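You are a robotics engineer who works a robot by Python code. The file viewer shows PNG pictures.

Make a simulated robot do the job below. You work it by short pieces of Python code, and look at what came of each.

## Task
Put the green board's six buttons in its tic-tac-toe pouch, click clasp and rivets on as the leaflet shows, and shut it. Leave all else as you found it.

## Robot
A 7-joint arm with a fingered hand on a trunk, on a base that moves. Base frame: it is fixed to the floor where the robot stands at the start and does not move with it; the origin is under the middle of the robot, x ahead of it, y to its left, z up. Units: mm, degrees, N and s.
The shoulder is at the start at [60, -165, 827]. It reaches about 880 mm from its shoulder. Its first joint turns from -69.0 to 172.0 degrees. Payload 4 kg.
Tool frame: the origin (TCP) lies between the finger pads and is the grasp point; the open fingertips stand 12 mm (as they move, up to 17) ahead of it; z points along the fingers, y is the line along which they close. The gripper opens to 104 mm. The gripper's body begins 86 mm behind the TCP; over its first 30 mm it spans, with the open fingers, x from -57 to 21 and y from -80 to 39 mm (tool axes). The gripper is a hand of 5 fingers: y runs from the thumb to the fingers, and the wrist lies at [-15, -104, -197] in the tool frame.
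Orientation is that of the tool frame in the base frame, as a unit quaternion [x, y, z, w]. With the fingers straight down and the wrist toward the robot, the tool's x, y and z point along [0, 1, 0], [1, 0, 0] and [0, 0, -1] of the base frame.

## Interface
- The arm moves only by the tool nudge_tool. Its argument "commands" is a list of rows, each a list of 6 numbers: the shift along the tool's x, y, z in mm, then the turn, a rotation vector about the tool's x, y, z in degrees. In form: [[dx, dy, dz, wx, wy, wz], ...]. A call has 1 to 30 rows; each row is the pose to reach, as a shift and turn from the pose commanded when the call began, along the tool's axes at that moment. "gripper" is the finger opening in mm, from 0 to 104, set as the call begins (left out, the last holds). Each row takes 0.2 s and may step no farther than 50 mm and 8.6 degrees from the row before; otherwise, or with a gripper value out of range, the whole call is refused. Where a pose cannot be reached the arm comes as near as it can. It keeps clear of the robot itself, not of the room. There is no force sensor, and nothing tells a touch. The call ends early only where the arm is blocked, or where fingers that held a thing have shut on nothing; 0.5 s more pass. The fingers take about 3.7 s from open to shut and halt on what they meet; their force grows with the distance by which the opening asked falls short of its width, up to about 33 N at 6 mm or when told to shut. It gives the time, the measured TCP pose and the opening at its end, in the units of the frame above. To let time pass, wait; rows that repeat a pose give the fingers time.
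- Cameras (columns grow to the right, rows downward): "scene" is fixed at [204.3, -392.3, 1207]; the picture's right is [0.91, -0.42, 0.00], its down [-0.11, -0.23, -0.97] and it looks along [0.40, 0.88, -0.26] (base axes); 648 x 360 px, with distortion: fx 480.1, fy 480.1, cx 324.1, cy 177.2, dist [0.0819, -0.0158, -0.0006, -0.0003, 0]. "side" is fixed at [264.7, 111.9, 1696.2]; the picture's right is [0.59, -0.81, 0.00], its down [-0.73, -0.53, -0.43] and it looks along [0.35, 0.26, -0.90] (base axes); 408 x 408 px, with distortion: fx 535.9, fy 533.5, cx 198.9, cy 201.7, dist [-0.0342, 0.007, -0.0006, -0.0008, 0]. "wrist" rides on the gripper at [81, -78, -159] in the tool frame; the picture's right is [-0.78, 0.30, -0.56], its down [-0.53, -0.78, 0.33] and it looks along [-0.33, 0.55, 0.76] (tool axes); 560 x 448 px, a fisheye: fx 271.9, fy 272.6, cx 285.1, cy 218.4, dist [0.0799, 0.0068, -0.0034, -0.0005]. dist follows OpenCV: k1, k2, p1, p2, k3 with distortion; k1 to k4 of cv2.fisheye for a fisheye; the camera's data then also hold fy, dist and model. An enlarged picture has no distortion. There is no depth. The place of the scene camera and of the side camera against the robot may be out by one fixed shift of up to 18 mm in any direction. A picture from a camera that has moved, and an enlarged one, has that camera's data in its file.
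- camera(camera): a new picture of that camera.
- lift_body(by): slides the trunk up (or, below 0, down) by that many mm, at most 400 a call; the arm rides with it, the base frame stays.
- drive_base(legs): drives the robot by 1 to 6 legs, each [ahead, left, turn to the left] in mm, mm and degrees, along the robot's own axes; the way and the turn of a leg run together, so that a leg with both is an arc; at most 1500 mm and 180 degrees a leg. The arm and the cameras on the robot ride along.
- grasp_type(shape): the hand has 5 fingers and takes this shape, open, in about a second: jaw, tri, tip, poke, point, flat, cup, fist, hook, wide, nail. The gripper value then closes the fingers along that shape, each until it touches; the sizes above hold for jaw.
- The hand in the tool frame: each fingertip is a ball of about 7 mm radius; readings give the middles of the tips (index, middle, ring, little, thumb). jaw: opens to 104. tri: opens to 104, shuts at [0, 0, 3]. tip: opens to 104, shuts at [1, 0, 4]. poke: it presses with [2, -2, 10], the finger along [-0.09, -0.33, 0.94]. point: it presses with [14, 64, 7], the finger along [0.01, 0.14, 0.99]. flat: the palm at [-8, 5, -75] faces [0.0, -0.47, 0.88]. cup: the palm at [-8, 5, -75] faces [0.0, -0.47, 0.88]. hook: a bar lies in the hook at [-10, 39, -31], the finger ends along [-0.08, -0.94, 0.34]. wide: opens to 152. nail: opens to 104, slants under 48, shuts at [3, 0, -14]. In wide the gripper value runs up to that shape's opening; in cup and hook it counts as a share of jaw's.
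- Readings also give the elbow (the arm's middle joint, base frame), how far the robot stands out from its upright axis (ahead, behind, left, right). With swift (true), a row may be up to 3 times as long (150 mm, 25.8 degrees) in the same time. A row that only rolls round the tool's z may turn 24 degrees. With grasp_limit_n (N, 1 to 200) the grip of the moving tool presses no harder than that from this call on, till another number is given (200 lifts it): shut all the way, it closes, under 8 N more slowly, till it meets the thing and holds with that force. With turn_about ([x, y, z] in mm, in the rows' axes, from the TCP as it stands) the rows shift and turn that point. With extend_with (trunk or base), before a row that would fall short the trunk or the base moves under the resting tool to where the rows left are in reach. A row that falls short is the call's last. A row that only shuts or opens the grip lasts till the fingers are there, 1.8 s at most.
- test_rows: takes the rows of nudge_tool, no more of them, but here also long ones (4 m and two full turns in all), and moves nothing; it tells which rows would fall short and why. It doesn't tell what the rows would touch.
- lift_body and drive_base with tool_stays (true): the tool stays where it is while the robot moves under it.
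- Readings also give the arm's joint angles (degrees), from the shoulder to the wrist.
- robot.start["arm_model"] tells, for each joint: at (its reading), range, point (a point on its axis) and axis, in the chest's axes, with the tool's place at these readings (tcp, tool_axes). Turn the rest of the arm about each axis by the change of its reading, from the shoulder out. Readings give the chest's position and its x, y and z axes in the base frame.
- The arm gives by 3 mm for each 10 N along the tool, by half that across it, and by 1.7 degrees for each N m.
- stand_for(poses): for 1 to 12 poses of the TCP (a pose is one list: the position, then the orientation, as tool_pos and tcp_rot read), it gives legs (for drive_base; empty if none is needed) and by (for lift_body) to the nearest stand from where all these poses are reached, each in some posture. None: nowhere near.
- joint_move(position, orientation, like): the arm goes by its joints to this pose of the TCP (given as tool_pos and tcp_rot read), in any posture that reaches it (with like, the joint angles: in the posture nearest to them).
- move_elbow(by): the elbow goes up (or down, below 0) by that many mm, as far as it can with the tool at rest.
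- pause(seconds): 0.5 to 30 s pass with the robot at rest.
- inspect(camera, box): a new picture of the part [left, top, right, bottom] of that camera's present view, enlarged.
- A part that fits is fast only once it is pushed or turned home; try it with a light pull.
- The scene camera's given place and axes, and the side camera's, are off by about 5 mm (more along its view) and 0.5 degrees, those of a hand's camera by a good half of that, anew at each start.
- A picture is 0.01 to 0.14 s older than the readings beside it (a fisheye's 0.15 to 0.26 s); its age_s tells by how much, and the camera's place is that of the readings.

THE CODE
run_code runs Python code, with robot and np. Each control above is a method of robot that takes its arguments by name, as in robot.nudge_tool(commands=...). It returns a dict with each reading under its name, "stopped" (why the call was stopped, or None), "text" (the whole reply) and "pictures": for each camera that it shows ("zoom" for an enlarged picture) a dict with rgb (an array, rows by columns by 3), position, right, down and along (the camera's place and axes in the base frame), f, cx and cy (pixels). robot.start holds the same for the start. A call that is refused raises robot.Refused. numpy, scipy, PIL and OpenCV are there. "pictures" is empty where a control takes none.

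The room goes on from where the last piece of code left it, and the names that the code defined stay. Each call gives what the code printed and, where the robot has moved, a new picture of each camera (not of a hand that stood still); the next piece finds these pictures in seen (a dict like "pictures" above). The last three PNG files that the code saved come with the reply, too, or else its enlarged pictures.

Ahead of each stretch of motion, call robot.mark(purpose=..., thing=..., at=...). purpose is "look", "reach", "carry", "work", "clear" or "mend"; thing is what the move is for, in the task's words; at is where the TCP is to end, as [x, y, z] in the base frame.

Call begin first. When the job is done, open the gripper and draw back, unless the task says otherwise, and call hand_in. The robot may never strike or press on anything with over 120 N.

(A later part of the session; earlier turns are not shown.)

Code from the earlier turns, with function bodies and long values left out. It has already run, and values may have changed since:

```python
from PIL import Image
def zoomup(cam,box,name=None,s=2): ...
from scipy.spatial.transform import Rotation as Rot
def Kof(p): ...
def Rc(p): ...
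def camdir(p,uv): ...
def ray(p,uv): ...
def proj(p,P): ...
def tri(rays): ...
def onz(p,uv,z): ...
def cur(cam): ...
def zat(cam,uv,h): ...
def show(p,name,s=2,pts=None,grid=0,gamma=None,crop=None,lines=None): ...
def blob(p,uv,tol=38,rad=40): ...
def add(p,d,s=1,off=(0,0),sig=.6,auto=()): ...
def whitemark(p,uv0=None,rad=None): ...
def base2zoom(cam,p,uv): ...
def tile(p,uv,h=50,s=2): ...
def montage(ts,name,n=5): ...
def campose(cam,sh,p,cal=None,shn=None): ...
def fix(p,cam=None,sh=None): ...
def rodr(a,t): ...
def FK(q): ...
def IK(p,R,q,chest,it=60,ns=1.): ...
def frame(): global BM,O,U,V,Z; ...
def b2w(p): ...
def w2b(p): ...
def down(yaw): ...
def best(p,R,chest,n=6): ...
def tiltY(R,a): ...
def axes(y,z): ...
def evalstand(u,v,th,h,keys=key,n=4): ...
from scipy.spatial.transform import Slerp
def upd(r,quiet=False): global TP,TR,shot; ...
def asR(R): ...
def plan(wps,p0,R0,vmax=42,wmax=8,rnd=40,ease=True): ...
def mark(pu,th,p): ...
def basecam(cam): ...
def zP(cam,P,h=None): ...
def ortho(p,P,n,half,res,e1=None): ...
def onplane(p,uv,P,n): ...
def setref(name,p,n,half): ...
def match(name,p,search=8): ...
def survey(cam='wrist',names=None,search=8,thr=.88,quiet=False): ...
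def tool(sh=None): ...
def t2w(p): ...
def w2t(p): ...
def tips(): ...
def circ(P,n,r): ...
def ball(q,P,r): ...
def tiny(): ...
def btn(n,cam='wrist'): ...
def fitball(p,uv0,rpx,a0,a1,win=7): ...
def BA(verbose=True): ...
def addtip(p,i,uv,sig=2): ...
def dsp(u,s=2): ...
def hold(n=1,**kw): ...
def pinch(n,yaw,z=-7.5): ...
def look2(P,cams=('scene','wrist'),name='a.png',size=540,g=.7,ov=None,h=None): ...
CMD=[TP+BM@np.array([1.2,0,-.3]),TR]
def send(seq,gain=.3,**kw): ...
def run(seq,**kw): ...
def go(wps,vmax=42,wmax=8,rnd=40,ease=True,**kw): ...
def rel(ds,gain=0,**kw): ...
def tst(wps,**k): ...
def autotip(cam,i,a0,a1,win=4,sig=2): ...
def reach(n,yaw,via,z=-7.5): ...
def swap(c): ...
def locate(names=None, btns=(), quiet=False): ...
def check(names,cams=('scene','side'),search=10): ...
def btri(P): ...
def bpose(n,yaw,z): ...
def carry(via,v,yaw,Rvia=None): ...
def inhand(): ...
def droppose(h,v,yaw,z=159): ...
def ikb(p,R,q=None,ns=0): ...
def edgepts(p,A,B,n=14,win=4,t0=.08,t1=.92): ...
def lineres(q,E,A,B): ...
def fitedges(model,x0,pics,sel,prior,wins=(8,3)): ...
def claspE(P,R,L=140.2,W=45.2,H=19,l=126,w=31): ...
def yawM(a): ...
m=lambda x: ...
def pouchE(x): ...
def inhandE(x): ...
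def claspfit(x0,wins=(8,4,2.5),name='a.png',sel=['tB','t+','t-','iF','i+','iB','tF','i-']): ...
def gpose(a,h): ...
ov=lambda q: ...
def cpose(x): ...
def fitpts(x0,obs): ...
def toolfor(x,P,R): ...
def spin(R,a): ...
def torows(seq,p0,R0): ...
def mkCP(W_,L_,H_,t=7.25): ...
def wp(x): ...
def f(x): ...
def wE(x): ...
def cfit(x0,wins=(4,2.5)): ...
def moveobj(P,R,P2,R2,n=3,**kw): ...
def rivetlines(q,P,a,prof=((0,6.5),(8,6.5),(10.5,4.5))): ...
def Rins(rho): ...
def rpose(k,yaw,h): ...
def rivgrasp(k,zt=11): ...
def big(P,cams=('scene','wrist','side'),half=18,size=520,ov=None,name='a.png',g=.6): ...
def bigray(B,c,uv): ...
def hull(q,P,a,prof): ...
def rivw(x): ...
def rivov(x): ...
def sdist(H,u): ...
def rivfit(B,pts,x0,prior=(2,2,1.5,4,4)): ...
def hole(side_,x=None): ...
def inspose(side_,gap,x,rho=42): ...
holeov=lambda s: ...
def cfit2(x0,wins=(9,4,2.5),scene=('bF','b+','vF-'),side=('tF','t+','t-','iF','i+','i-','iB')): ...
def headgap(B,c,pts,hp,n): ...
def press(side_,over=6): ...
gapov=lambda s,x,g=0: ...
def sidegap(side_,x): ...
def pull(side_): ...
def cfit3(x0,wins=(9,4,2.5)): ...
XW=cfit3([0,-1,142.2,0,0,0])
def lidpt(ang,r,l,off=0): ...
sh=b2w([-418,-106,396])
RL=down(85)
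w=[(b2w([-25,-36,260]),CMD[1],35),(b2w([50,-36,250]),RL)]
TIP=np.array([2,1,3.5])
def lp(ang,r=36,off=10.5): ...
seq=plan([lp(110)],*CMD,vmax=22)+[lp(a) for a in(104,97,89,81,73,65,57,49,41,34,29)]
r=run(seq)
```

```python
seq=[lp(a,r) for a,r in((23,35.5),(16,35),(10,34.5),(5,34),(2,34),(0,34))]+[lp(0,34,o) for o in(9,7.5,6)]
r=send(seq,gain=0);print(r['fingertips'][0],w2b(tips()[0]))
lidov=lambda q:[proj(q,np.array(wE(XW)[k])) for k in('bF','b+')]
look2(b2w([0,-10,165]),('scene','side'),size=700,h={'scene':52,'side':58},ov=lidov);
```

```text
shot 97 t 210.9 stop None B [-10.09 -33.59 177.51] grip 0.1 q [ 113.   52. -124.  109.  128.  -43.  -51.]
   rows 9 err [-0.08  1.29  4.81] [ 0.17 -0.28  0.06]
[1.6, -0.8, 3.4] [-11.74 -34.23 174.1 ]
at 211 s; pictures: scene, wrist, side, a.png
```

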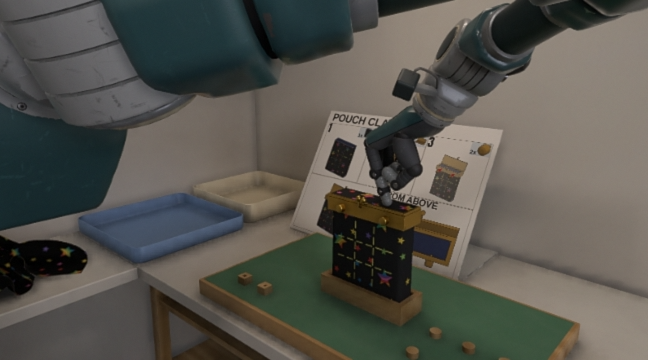

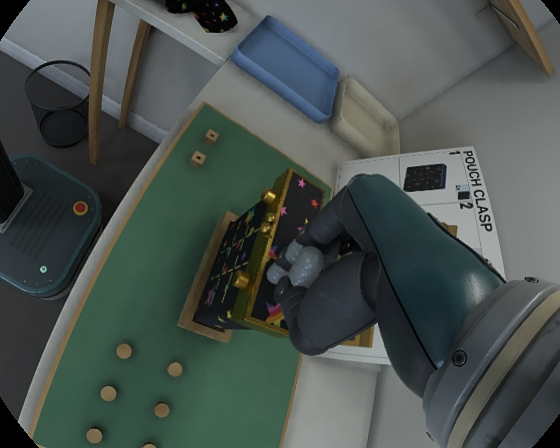

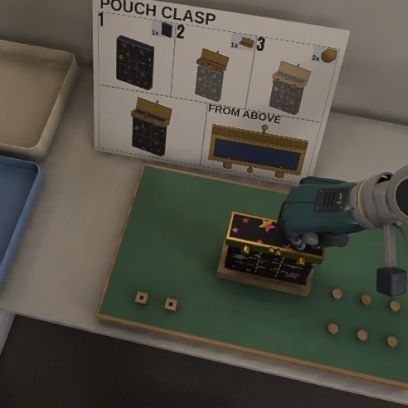

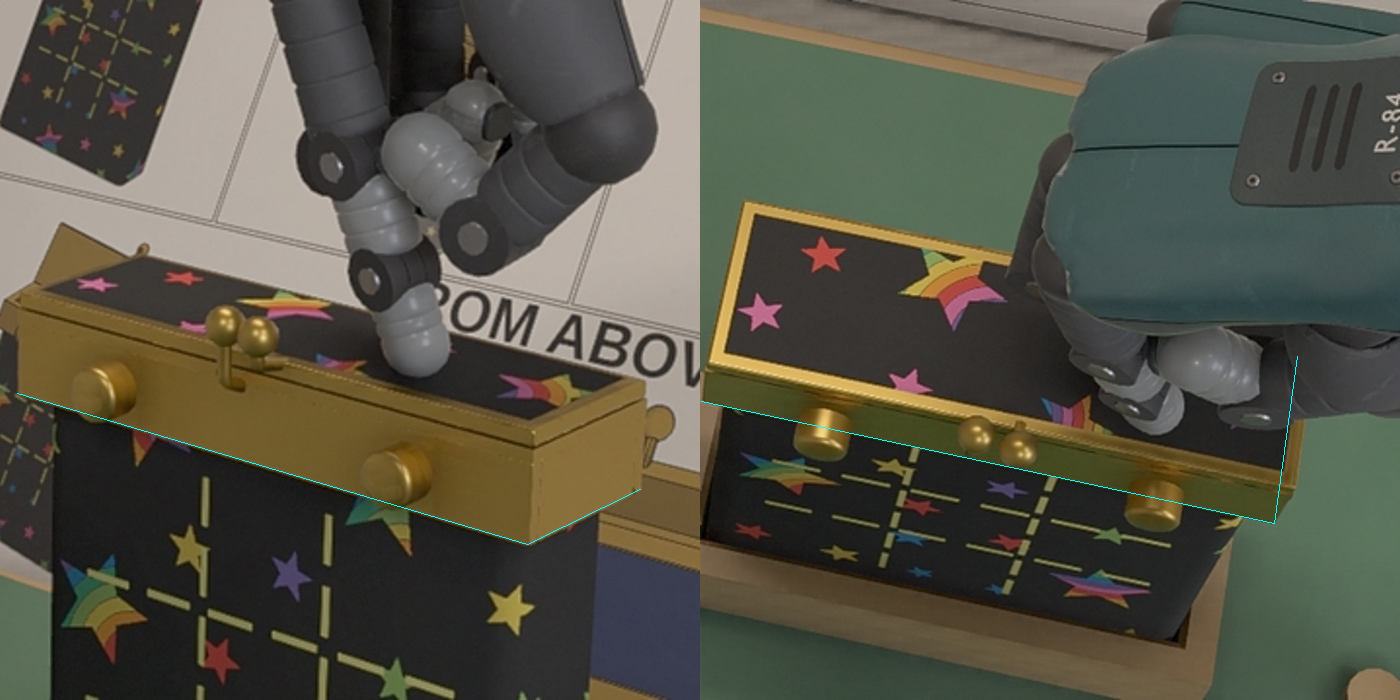

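```python
pa=zP('scene',b2w([-10,-25,163]))
mark('clear','clasp lid',b2w([-60,-110,270]))
rel([[0,0,5],[0,0,14],[0,0,28],[0,0,38]],gain=.3)
pb=zP('scene',b2w([-10,-25,163]));M=Image.new('RGB',(1296,1000));M.paste(show(pa,None,2,gamma=.7,crop=[0,60,648,310]),(0,0));M.paste(show(pb,None,2,gamma=.7,crop=[0,60,648,310]),(0,500));M.save('a.png')
```

```text
shot 98 t 212.6 stop None B [-10.3  -33.82 211.11] grip 0.1 q [ 117.   52. -123.  109.  130.  -47.  -49.]
   rows 4 err [-0.29  1.06  0.41] [ 0.08 -0.14  0.06]
at 213 s; pictures: scene, wrist, side, a.png
```

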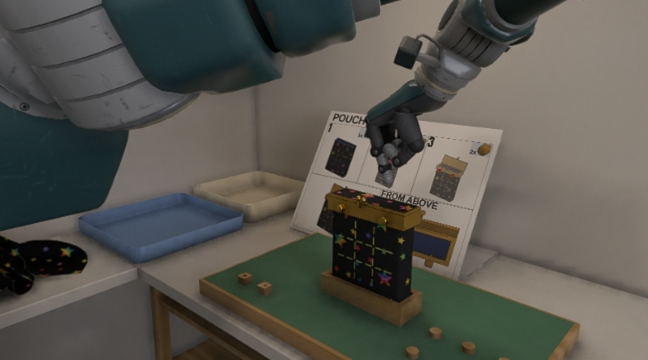

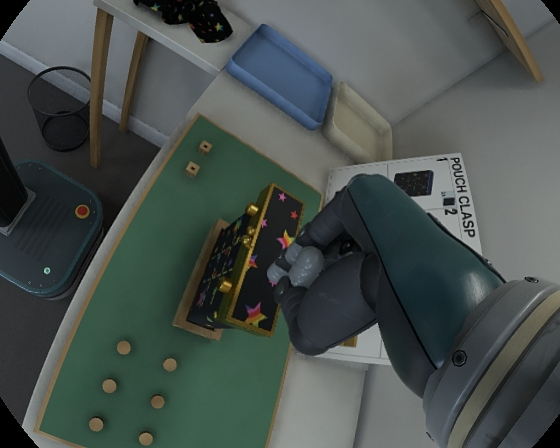

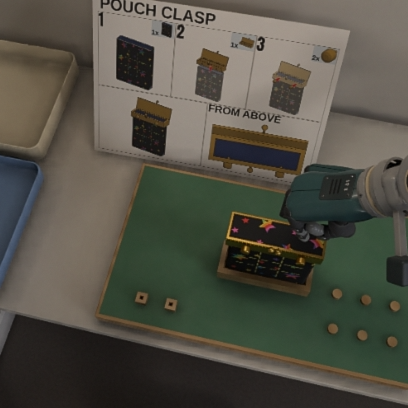

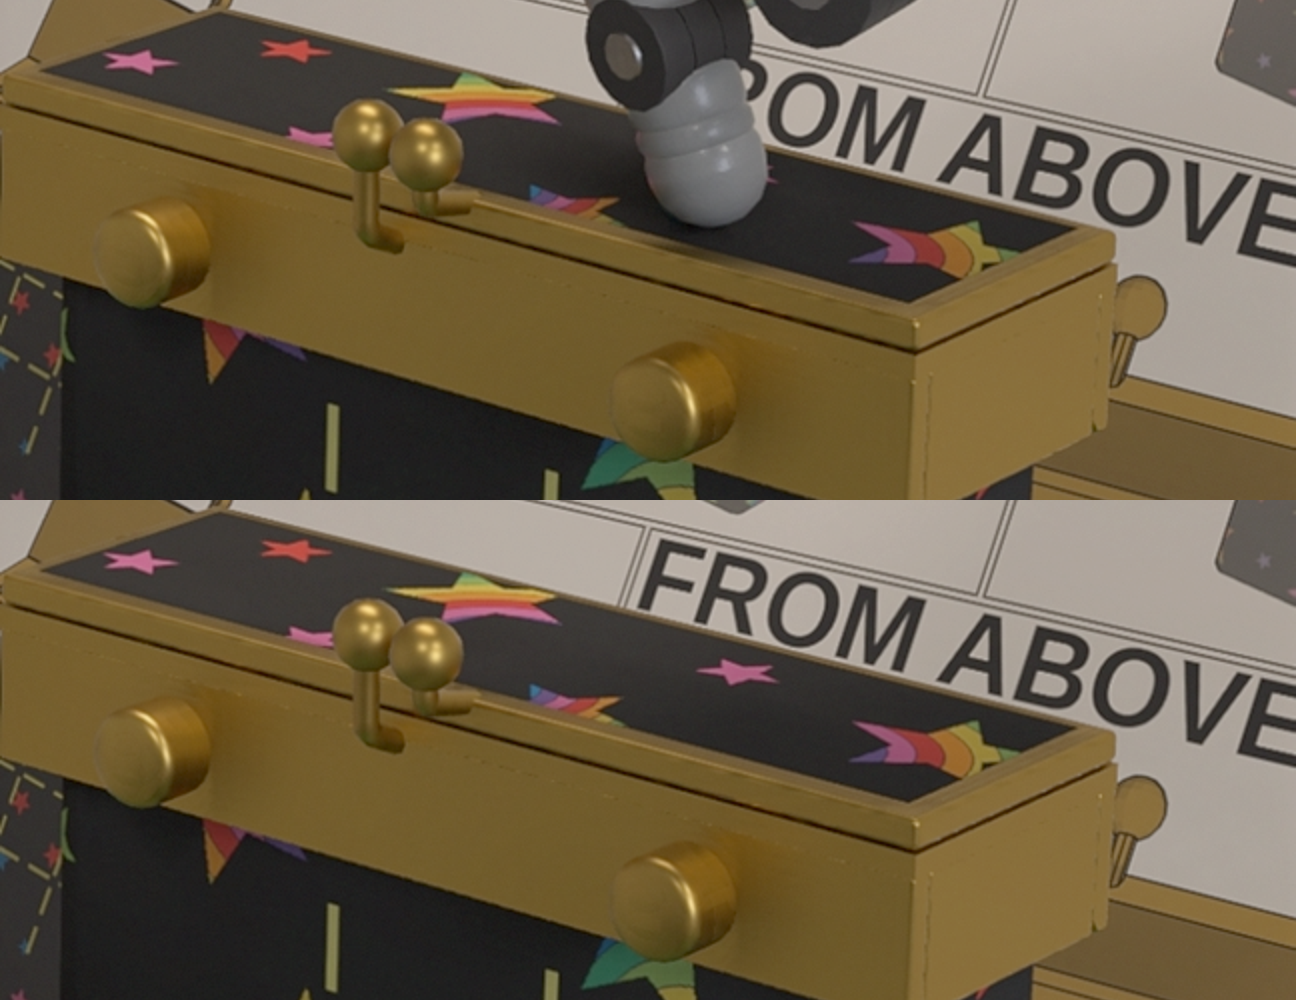

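```python
w=[(b2w([-60,-130,285]),RL)]
if tst(w):
    mark('clear','pouch',w[0][0]);go(w)
    r=upd(robot.grasp_type(shape='jaw'));r=upd(robot.pause(seconds=1));print(r['shape'],r['grip_width'])
print('gaps',sidegap(1,XW),sidegap(-1,XW))
check(('gFL','gBL','L0','L2','L7'))
look2(b2w([0,0,110]),('scene','side'),size=600,h={'scene':85,'side':80});
```

```text
6 every row is in reach

shot 99 t 214.3 stop None B [ -60.99 -128.25  284.51] grip 0.1 q [ 129.   71. -120.  114.  132.  -67.  -51.]
   rows 6 err [-0.99  1.75 -0.49] [0.03 0.11 0.06]
shot 100 t 215.2 stop None B [ -60.74 -127.92  284.41] grip 95.1 q [ 129.   71. -120.  114.  132.  -67.  -51.]
shot 101 t 216.6 stop None B [ -60.78 -128.01  284.51] grip 102.6 q [ 129.   71. -120.  114.  132.  -67.  -51.]
jaw 102.6
gaps [1.2  1.16 1.2 ] [1.02 1.08 1.14]
gFL [0.12 0.05 0.02] [0.1, 0.1] [('scene', 0.91, [0.2, 0.0, 0.0]), ('side', 1.0, [0.0, 0.1, 0.0])]
gBL [-0.14 -0.06  0.3 ] [0.0, 0.0] [('scene', 0.88, [0.4, 0.5, 0.0]), ('side', 0.99, [0.0, -0.0, 0.0])]
L0 [-0.12 -0.08  0.06] [0.1, 0.1] [('scene', 1.0, [0.0, -0.0, 0.1]), ('side', 0.97, [-0.0, 0.0, -0.1])]
L2 [('side', 0.94, [-0.0, -0.1, -0.1])]
L7 [('side', 0.97, [-0.1, 0.0, -0.1])]
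at 217 s; pictures: scene, wrist, side, a.png
```

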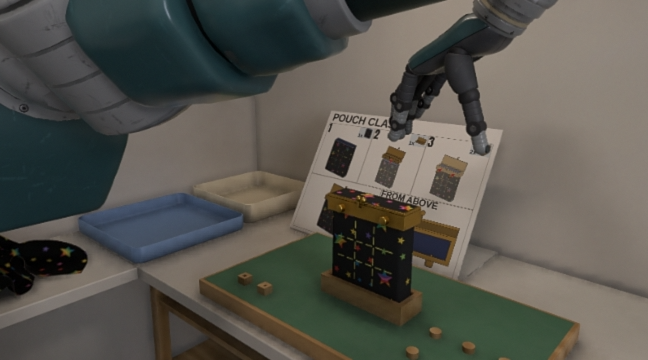

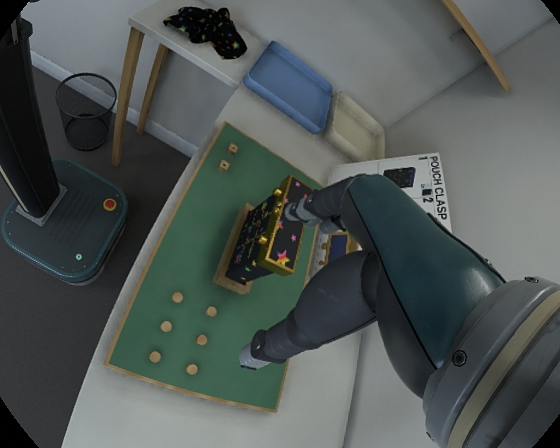

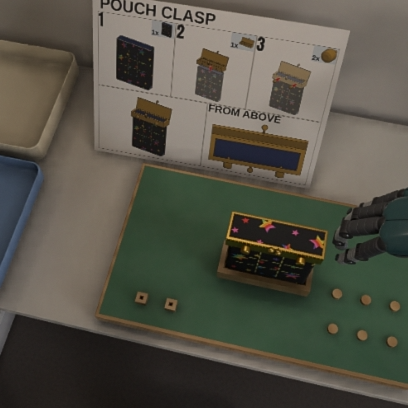

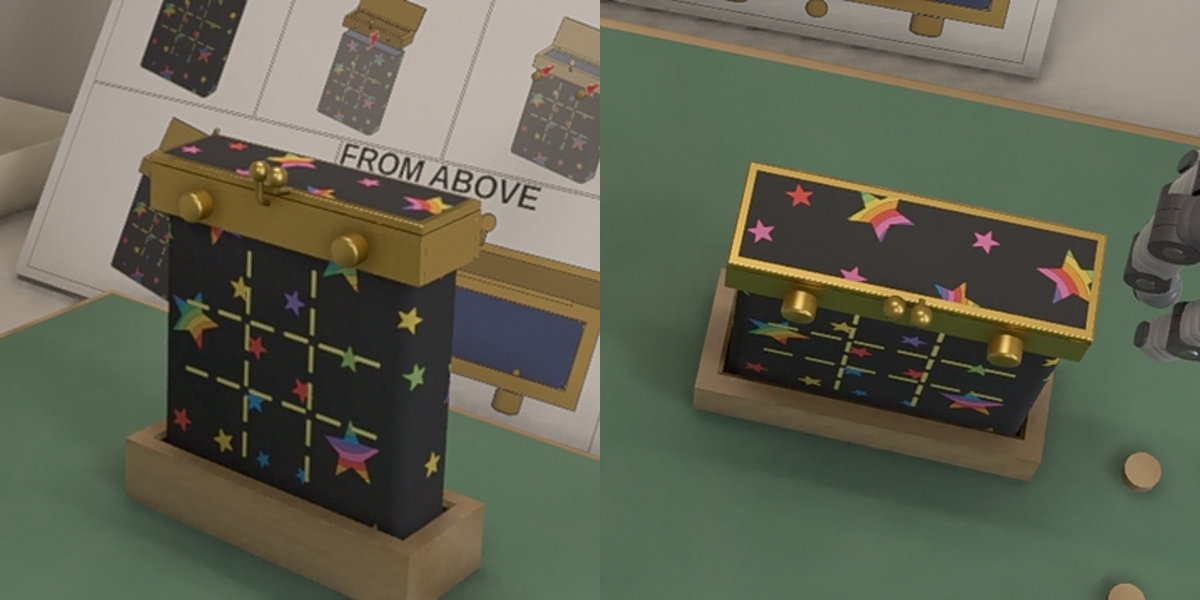

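Request:
hand_in()

```text
Handed in.
```

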